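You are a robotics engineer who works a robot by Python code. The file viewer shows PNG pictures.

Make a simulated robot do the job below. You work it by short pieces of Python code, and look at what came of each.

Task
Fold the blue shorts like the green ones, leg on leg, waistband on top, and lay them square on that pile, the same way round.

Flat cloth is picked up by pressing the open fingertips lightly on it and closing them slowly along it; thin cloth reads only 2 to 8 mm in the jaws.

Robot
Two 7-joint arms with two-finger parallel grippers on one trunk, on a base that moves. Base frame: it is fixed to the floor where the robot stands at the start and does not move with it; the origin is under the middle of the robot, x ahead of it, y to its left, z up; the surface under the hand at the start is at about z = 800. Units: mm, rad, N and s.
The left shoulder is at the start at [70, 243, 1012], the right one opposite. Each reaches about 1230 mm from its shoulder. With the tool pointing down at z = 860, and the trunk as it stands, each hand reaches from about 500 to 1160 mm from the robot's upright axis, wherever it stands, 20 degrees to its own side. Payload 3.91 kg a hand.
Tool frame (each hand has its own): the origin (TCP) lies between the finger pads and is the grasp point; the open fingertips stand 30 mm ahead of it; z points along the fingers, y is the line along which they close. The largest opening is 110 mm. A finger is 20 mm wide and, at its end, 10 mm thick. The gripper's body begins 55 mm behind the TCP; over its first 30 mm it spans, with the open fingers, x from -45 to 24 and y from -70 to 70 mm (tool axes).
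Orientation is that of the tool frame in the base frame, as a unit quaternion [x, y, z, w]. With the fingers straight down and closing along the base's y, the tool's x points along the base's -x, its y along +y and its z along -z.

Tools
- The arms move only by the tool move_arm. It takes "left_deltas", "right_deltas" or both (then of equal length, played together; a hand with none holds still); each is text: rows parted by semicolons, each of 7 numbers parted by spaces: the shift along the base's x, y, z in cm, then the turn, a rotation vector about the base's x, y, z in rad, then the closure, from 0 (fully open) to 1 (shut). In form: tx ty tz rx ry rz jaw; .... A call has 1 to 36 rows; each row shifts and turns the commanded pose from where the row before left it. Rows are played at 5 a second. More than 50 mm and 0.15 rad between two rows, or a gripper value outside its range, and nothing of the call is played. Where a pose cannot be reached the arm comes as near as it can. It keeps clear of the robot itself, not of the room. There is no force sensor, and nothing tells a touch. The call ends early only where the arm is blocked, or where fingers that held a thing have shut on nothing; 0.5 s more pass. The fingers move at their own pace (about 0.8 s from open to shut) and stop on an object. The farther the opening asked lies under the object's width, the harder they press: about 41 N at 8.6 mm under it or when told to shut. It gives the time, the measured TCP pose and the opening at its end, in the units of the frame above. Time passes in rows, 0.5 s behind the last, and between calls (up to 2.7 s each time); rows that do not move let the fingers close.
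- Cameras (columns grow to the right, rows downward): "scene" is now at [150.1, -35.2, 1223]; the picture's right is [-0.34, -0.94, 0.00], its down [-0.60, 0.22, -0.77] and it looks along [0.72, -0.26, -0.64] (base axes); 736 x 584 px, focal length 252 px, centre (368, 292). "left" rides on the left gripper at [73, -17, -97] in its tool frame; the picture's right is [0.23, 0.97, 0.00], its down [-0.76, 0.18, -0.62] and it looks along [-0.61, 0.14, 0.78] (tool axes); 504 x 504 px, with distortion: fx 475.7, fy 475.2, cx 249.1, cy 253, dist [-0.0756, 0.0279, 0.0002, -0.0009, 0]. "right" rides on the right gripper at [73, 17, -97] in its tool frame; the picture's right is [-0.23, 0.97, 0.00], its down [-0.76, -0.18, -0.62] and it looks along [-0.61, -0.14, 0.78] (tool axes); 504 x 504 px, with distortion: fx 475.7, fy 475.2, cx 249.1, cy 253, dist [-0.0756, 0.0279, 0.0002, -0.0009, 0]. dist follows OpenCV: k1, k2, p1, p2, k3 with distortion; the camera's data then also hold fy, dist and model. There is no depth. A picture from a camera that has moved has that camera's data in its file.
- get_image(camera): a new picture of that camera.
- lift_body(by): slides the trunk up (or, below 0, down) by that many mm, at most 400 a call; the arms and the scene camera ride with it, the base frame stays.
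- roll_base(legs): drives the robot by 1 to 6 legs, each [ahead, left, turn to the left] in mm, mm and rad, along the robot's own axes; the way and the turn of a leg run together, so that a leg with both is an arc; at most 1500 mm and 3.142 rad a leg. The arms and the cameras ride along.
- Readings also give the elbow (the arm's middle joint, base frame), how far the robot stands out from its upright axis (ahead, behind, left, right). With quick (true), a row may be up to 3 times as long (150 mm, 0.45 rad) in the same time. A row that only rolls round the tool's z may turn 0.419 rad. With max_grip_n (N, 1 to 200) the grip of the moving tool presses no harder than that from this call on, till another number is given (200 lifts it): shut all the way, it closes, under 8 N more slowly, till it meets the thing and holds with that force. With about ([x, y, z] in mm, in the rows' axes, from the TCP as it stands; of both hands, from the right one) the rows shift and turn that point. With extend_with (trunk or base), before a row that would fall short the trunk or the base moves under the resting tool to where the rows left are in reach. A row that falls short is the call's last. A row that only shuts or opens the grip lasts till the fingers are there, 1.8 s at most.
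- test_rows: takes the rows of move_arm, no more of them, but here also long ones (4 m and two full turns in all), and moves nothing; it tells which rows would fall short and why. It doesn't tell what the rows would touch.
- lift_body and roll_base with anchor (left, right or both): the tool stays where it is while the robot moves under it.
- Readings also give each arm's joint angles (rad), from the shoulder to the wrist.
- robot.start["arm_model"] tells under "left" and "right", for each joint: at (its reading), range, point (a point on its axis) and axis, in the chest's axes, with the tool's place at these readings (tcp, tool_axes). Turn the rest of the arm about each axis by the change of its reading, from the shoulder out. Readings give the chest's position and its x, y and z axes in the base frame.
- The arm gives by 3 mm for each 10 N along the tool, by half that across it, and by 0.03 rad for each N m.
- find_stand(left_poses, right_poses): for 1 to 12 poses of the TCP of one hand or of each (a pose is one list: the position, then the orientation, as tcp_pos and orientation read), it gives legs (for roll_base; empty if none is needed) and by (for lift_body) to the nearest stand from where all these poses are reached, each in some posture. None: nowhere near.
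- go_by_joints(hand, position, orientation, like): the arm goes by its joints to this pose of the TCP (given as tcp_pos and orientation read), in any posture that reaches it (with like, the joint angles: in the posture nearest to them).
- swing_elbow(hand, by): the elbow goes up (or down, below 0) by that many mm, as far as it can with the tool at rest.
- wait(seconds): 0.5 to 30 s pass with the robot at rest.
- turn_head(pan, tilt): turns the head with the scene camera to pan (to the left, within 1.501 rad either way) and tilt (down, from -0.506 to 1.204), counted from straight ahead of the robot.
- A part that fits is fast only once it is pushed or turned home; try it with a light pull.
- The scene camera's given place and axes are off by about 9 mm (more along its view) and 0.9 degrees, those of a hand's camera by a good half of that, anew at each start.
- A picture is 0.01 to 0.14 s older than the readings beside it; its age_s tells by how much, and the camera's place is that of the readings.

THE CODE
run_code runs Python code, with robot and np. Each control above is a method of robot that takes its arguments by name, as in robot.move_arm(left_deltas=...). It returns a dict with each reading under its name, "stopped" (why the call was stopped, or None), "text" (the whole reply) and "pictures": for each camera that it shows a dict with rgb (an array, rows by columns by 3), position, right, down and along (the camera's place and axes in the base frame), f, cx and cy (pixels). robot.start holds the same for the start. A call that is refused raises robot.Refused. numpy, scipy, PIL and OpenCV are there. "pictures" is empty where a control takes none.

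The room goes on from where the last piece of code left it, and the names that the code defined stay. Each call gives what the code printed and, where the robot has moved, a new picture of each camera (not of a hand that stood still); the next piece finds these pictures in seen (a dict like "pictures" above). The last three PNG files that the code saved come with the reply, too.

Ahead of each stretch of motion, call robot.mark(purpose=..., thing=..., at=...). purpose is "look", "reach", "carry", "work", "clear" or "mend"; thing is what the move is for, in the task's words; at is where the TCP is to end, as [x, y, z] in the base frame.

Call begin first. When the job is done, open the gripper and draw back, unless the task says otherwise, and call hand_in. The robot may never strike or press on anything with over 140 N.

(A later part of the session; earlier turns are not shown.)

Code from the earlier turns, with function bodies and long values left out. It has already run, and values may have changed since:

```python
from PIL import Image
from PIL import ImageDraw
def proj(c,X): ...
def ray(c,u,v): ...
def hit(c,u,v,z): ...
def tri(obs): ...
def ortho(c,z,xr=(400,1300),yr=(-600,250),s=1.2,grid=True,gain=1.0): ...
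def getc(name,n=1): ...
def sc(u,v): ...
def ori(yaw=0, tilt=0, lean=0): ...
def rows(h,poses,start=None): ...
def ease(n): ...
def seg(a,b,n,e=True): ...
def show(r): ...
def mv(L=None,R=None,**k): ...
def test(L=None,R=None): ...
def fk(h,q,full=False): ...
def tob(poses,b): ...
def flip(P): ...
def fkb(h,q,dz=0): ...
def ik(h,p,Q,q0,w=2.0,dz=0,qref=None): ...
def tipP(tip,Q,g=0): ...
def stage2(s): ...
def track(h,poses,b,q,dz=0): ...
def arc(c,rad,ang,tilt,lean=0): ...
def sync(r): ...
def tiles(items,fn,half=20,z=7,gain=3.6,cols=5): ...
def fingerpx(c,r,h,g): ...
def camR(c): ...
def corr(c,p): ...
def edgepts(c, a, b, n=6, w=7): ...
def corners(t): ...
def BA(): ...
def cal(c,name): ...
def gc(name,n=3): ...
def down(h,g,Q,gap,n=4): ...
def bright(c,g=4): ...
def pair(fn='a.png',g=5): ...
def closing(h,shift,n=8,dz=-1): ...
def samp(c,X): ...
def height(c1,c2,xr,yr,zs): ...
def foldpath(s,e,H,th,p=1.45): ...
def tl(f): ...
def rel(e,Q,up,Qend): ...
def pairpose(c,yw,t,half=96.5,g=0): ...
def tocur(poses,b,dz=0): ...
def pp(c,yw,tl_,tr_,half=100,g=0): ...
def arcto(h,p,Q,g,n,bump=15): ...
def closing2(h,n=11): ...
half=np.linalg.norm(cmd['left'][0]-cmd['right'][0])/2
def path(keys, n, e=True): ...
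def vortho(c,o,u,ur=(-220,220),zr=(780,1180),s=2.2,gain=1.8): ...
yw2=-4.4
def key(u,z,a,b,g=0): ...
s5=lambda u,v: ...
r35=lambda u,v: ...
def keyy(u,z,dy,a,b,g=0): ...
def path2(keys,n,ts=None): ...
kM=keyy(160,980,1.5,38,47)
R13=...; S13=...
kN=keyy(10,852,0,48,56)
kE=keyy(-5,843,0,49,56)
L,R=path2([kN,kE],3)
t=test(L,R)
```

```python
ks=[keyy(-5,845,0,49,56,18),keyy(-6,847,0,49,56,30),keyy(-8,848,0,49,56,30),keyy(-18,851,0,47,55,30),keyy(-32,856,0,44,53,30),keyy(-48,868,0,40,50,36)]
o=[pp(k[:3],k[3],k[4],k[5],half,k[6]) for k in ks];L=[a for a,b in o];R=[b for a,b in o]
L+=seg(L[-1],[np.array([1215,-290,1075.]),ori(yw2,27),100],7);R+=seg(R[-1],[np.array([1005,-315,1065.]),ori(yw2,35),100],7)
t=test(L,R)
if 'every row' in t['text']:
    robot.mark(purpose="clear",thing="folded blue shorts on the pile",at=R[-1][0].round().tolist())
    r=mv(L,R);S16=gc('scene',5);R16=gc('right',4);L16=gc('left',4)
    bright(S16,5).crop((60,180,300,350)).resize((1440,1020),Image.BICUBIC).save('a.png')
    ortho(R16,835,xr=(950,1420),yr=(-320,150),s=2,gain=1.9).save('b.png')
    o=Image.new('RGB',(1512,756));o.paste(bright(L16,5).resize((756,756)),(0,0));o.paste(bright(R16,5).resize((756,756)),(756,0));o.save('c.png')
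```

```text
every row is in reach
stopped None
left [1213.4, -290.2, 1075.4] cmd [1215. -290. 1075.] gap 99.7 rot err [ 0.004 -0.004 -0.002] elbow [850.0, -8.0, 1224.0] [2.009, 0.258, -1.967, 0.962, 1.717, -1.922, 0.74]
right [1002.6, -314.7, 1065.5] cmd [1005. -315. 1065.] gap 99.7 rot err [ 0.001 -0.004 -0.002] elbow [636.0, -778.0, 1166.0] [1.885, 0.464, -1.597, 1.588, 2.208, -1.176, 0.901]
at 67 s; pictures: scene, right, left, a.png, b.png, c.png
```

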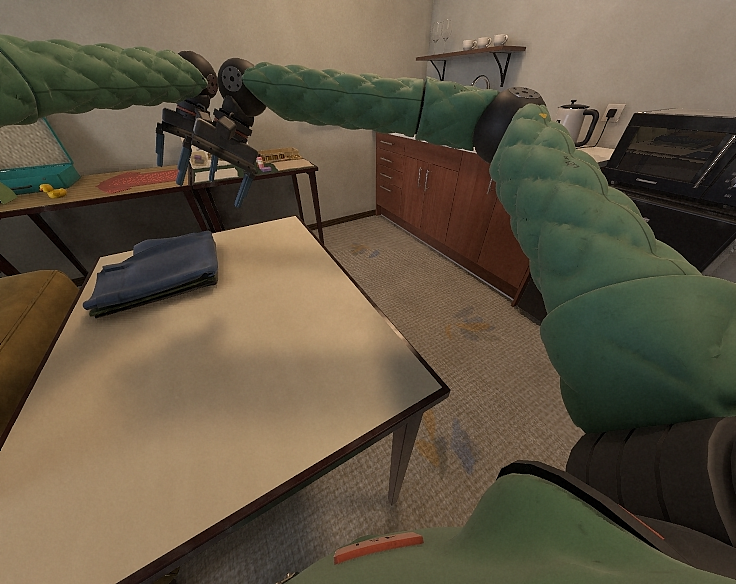

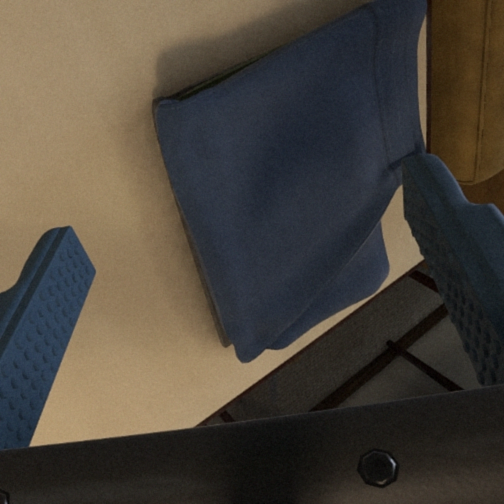

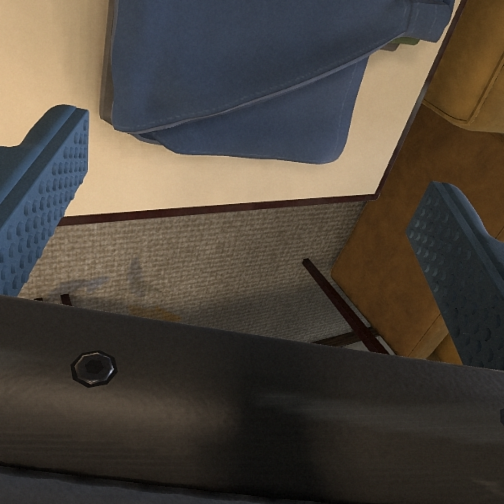

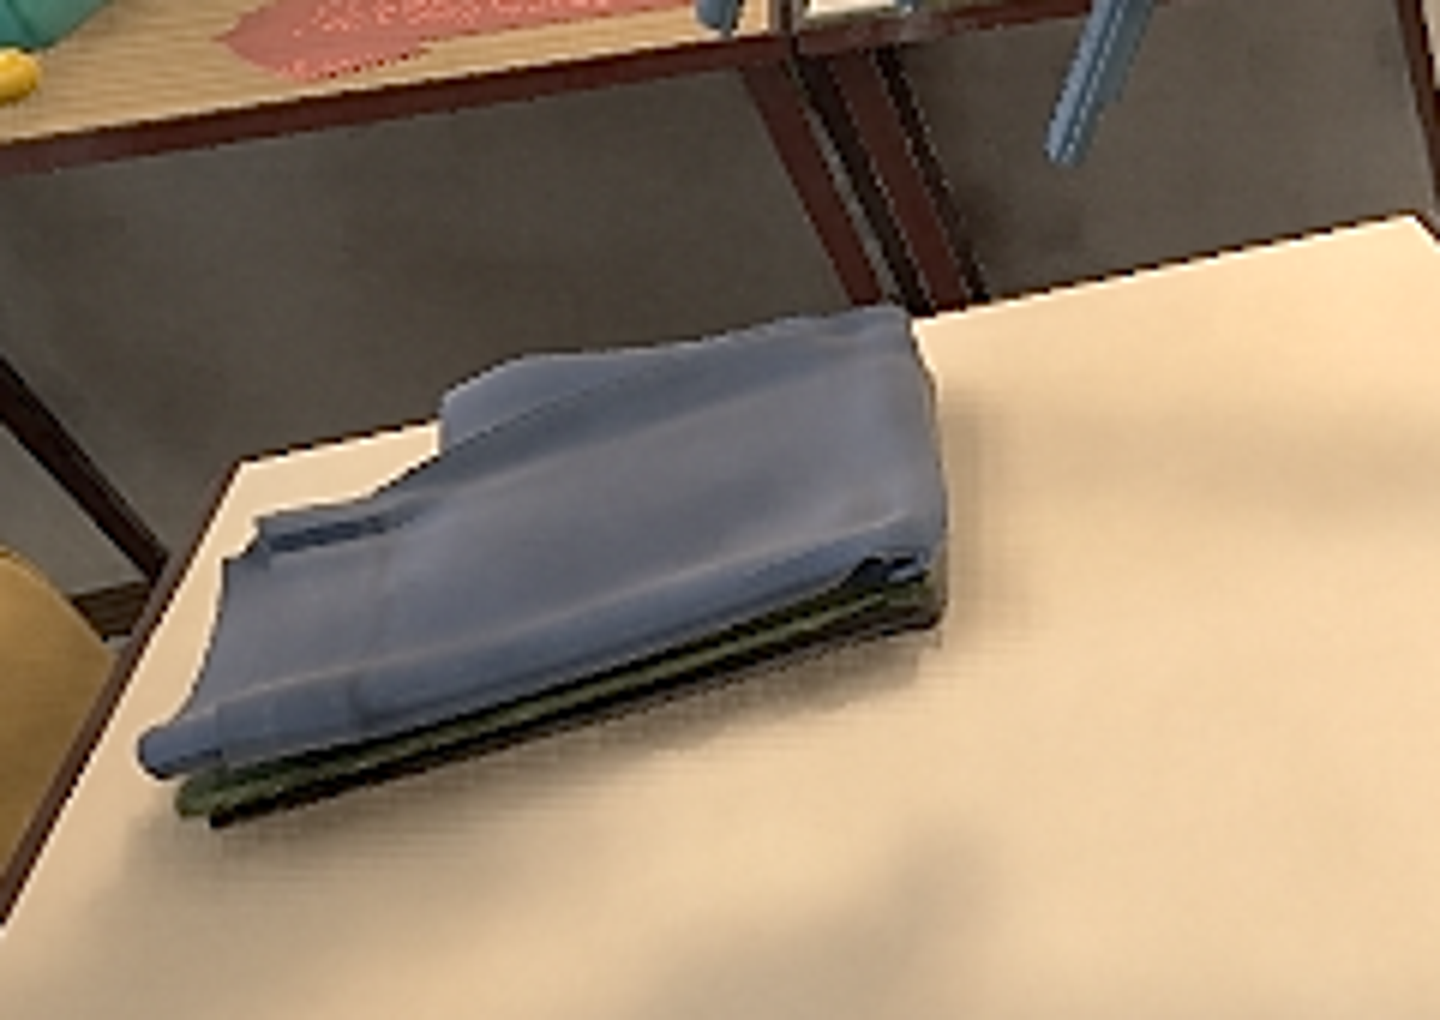

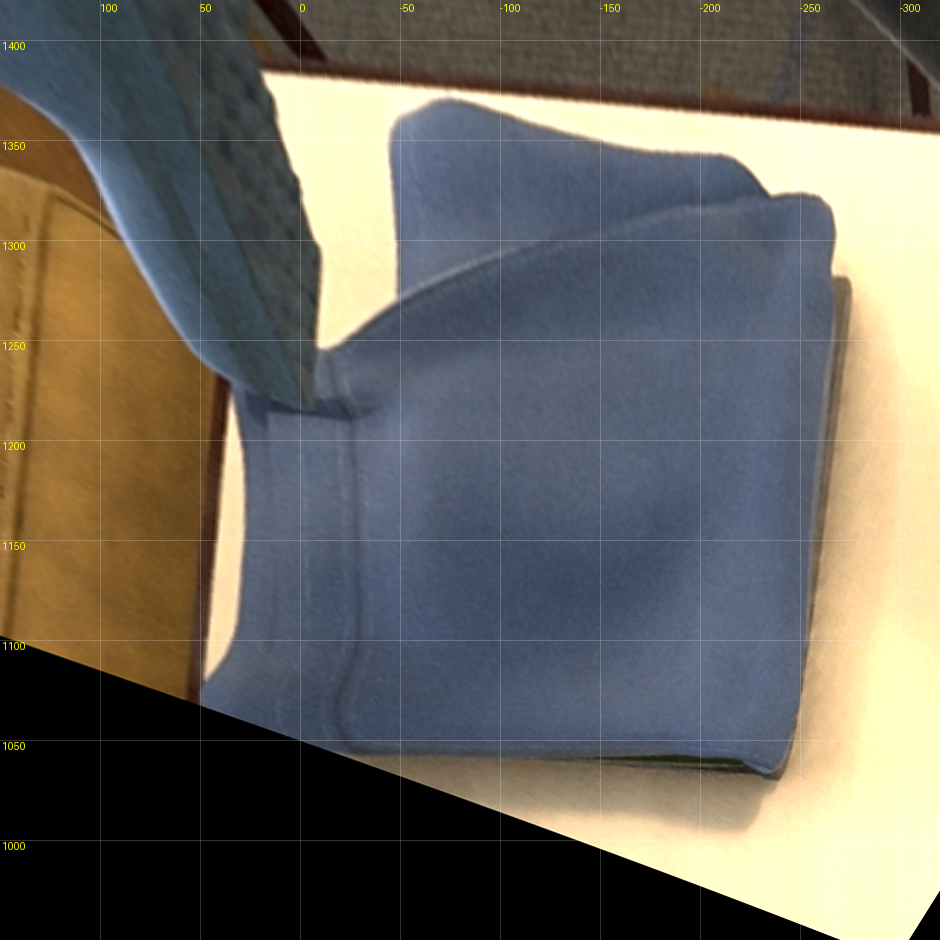

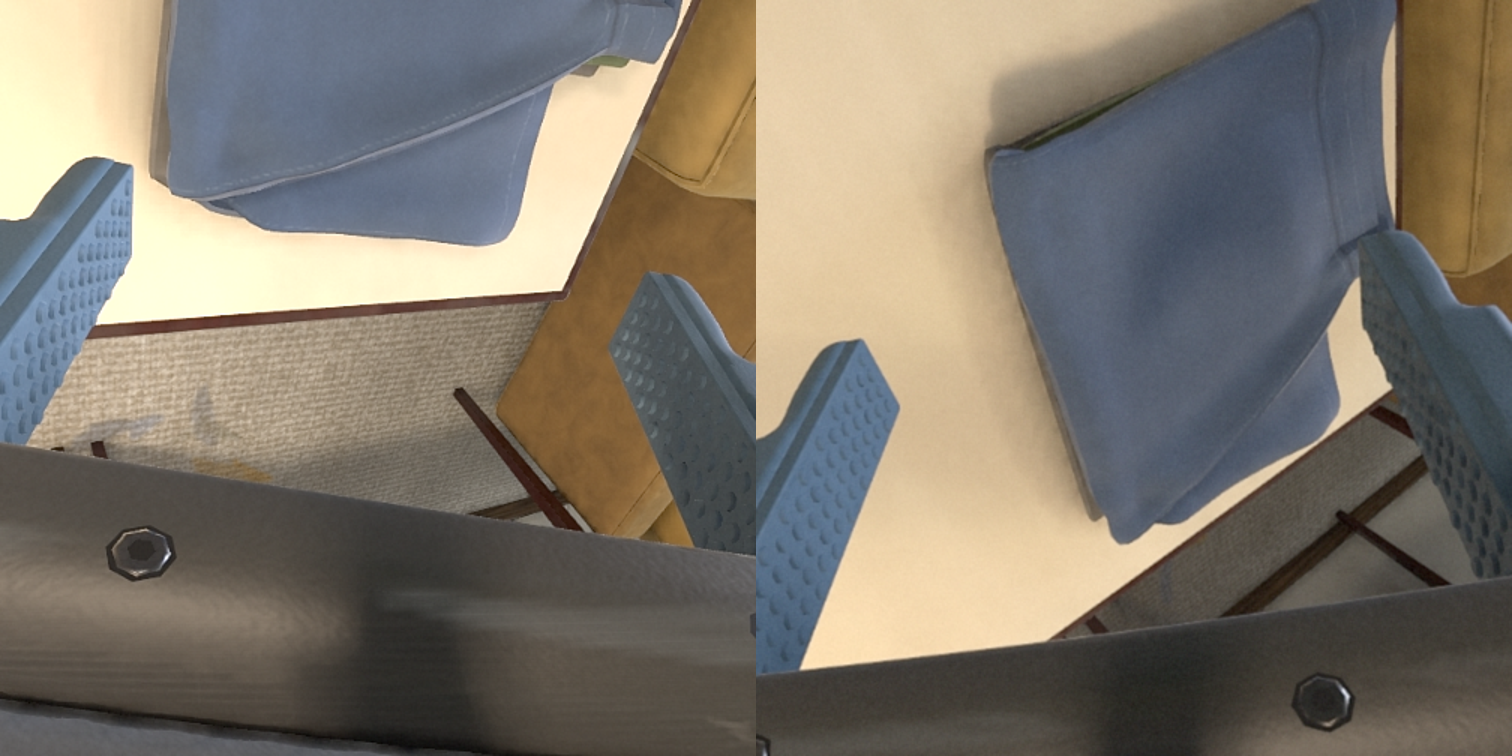

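```python
s6=lambda u,v:(60+u/6-.5,180+v/6-.5)
print('hem far corner',tri([(L16,333,159),(R16,387,277),(S16,*s6(455,385))]))
print('hem far bump',tri([(L16,318,163),(R16,376,292),(S16,*s6(520,355))]))
print('notch',tri([(L16,177,153),(R16,280,349),(S16,*s6(795,318))]))
print('fold far',tri([(L16,118,130),(R16,243,361),(S16,*s6(897,307))]))
print('fold near',tri([(R16,160,103),(S16,*s6(925,570))]))
print('waist far',tri([(L16,437,41),(S16,*s6(258,518))]))
a=ortho(L16,838,xr=(1150,1420),yr=(-320,100),s=2.5,gain=1.5);a.save('a.png')
b=ortho(S16,838,xr=(980,1420),yr=(-320,100),s=2.2,gain=1.7);d=ImageDraw.Draw(b)
G=[(1055,31),(1246,11),(1245,-25),(1262,-57),(1343,-62),(1315,-258),(1040,-235),(1055,31)]
d.line([((100-y)*2.2,(1420-x)*2.2) for x,y in G],fill='lime');b.save('b.png')
c=ortho(R16,842,xr=(980,1420),yr=(-320,100),s=2.2,gain=1.9);ImageDraw.Draw(c).line([((100-y)*2.2,(1420-x)*2.2) for x,y in G],fill='lime');c.save('c.png')
```

```text
hem far corner (array([1353.71433308,  -59.99383616,  842.82836853]), [array([ 1.9, -1.1]), array([-1.6,  2.1]), array([-0.4,  0.2])])
hem far bump (array([1345.43568118,  -91.55780479,  855.48846944]), [array([-0.9, -2.5]), array([-1.5,  2.3]), array([-1.5, -0.2])])
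notch (array([1329.77672234, -221.00839323,  844.04181077]), [array([ 0.5, -0. ]), array([ 2.1, -0. ]), array([0.9, 0.3])])
fold far (array([1302.6405293 , -267.68876042,  847.82934069]), [array([ 0.5, -1.5]), array([0.2, 2.2]), array([-0.1,  0.4])])
fold near (array([1034.02747012, -235.79324841,  837.0672351 ]), [array([-0.2,  0. ]), array([-0., -0.])])
waist far (array([1239.05963938,    8.40358366,  848.97238282]), [array([-1.6, -0.7]), array([-0.7, -0.3])])
at 67 s; pictures: a.png, b.png, c.png
```

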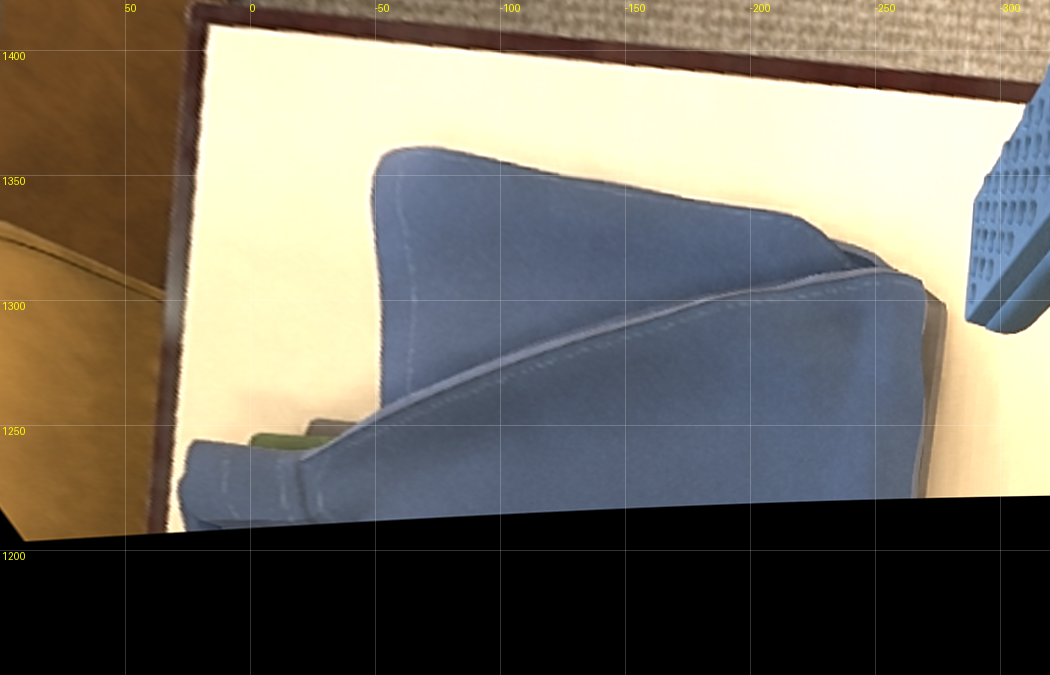

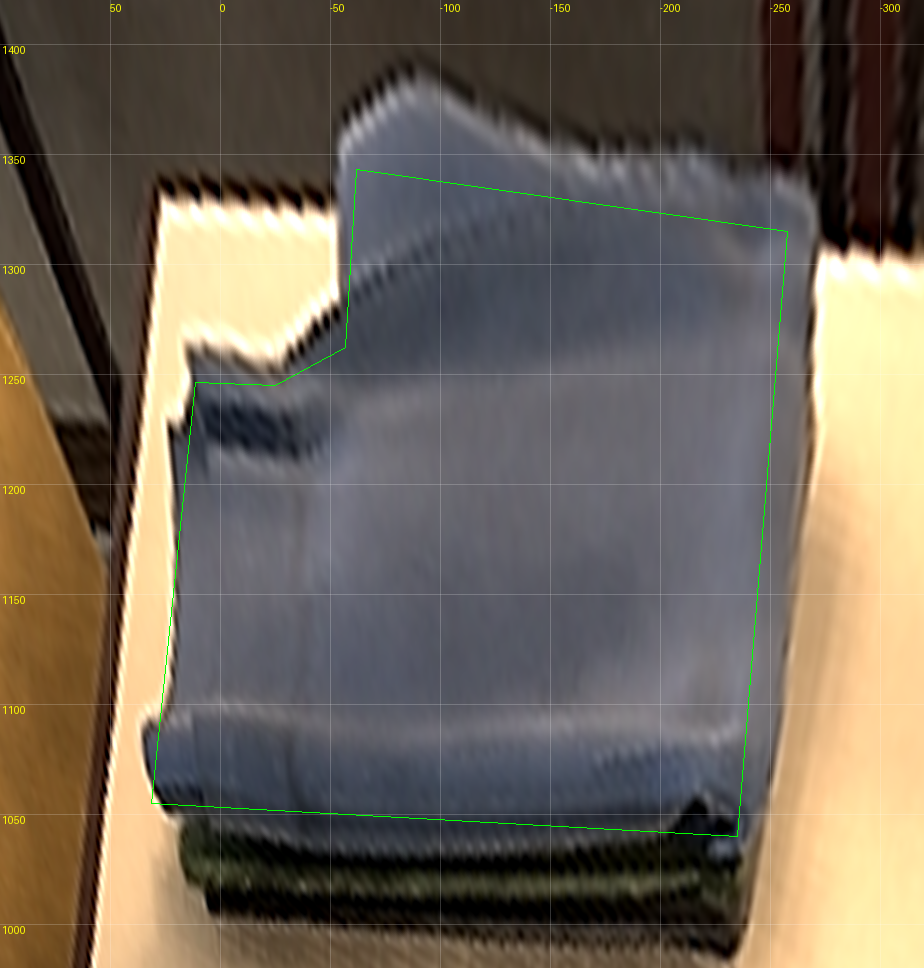

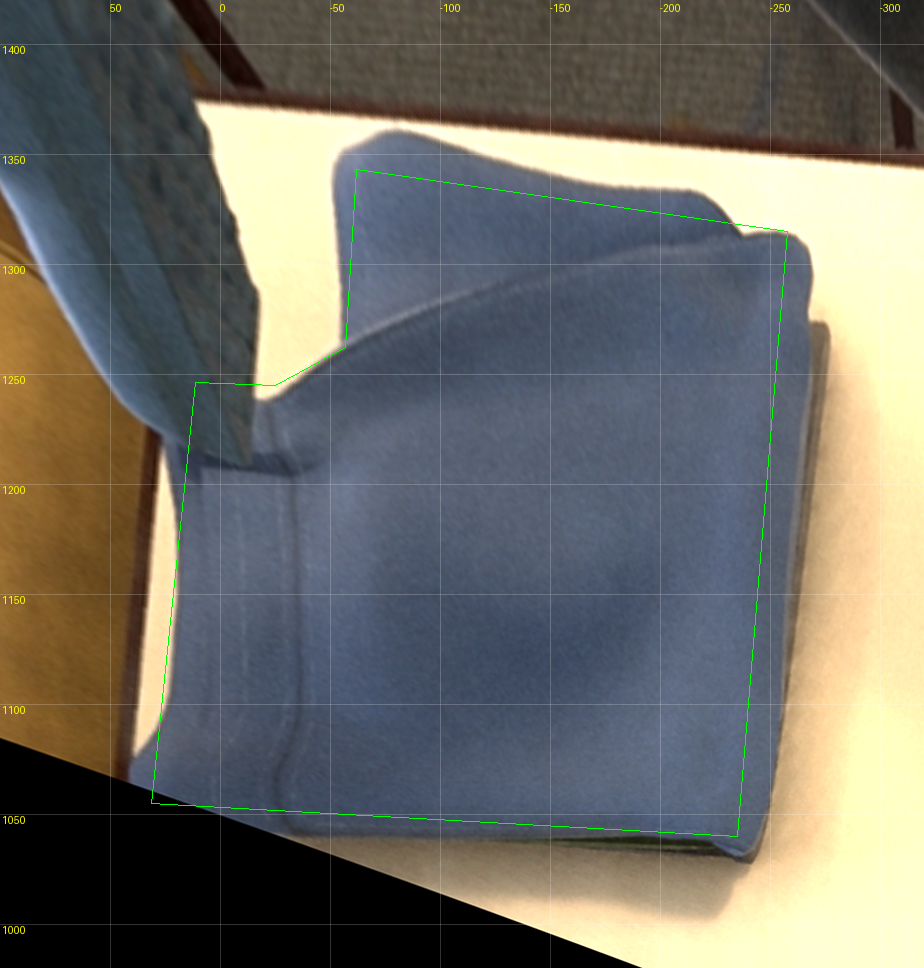

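Request:
hand_in()

```text
Handed in.
```

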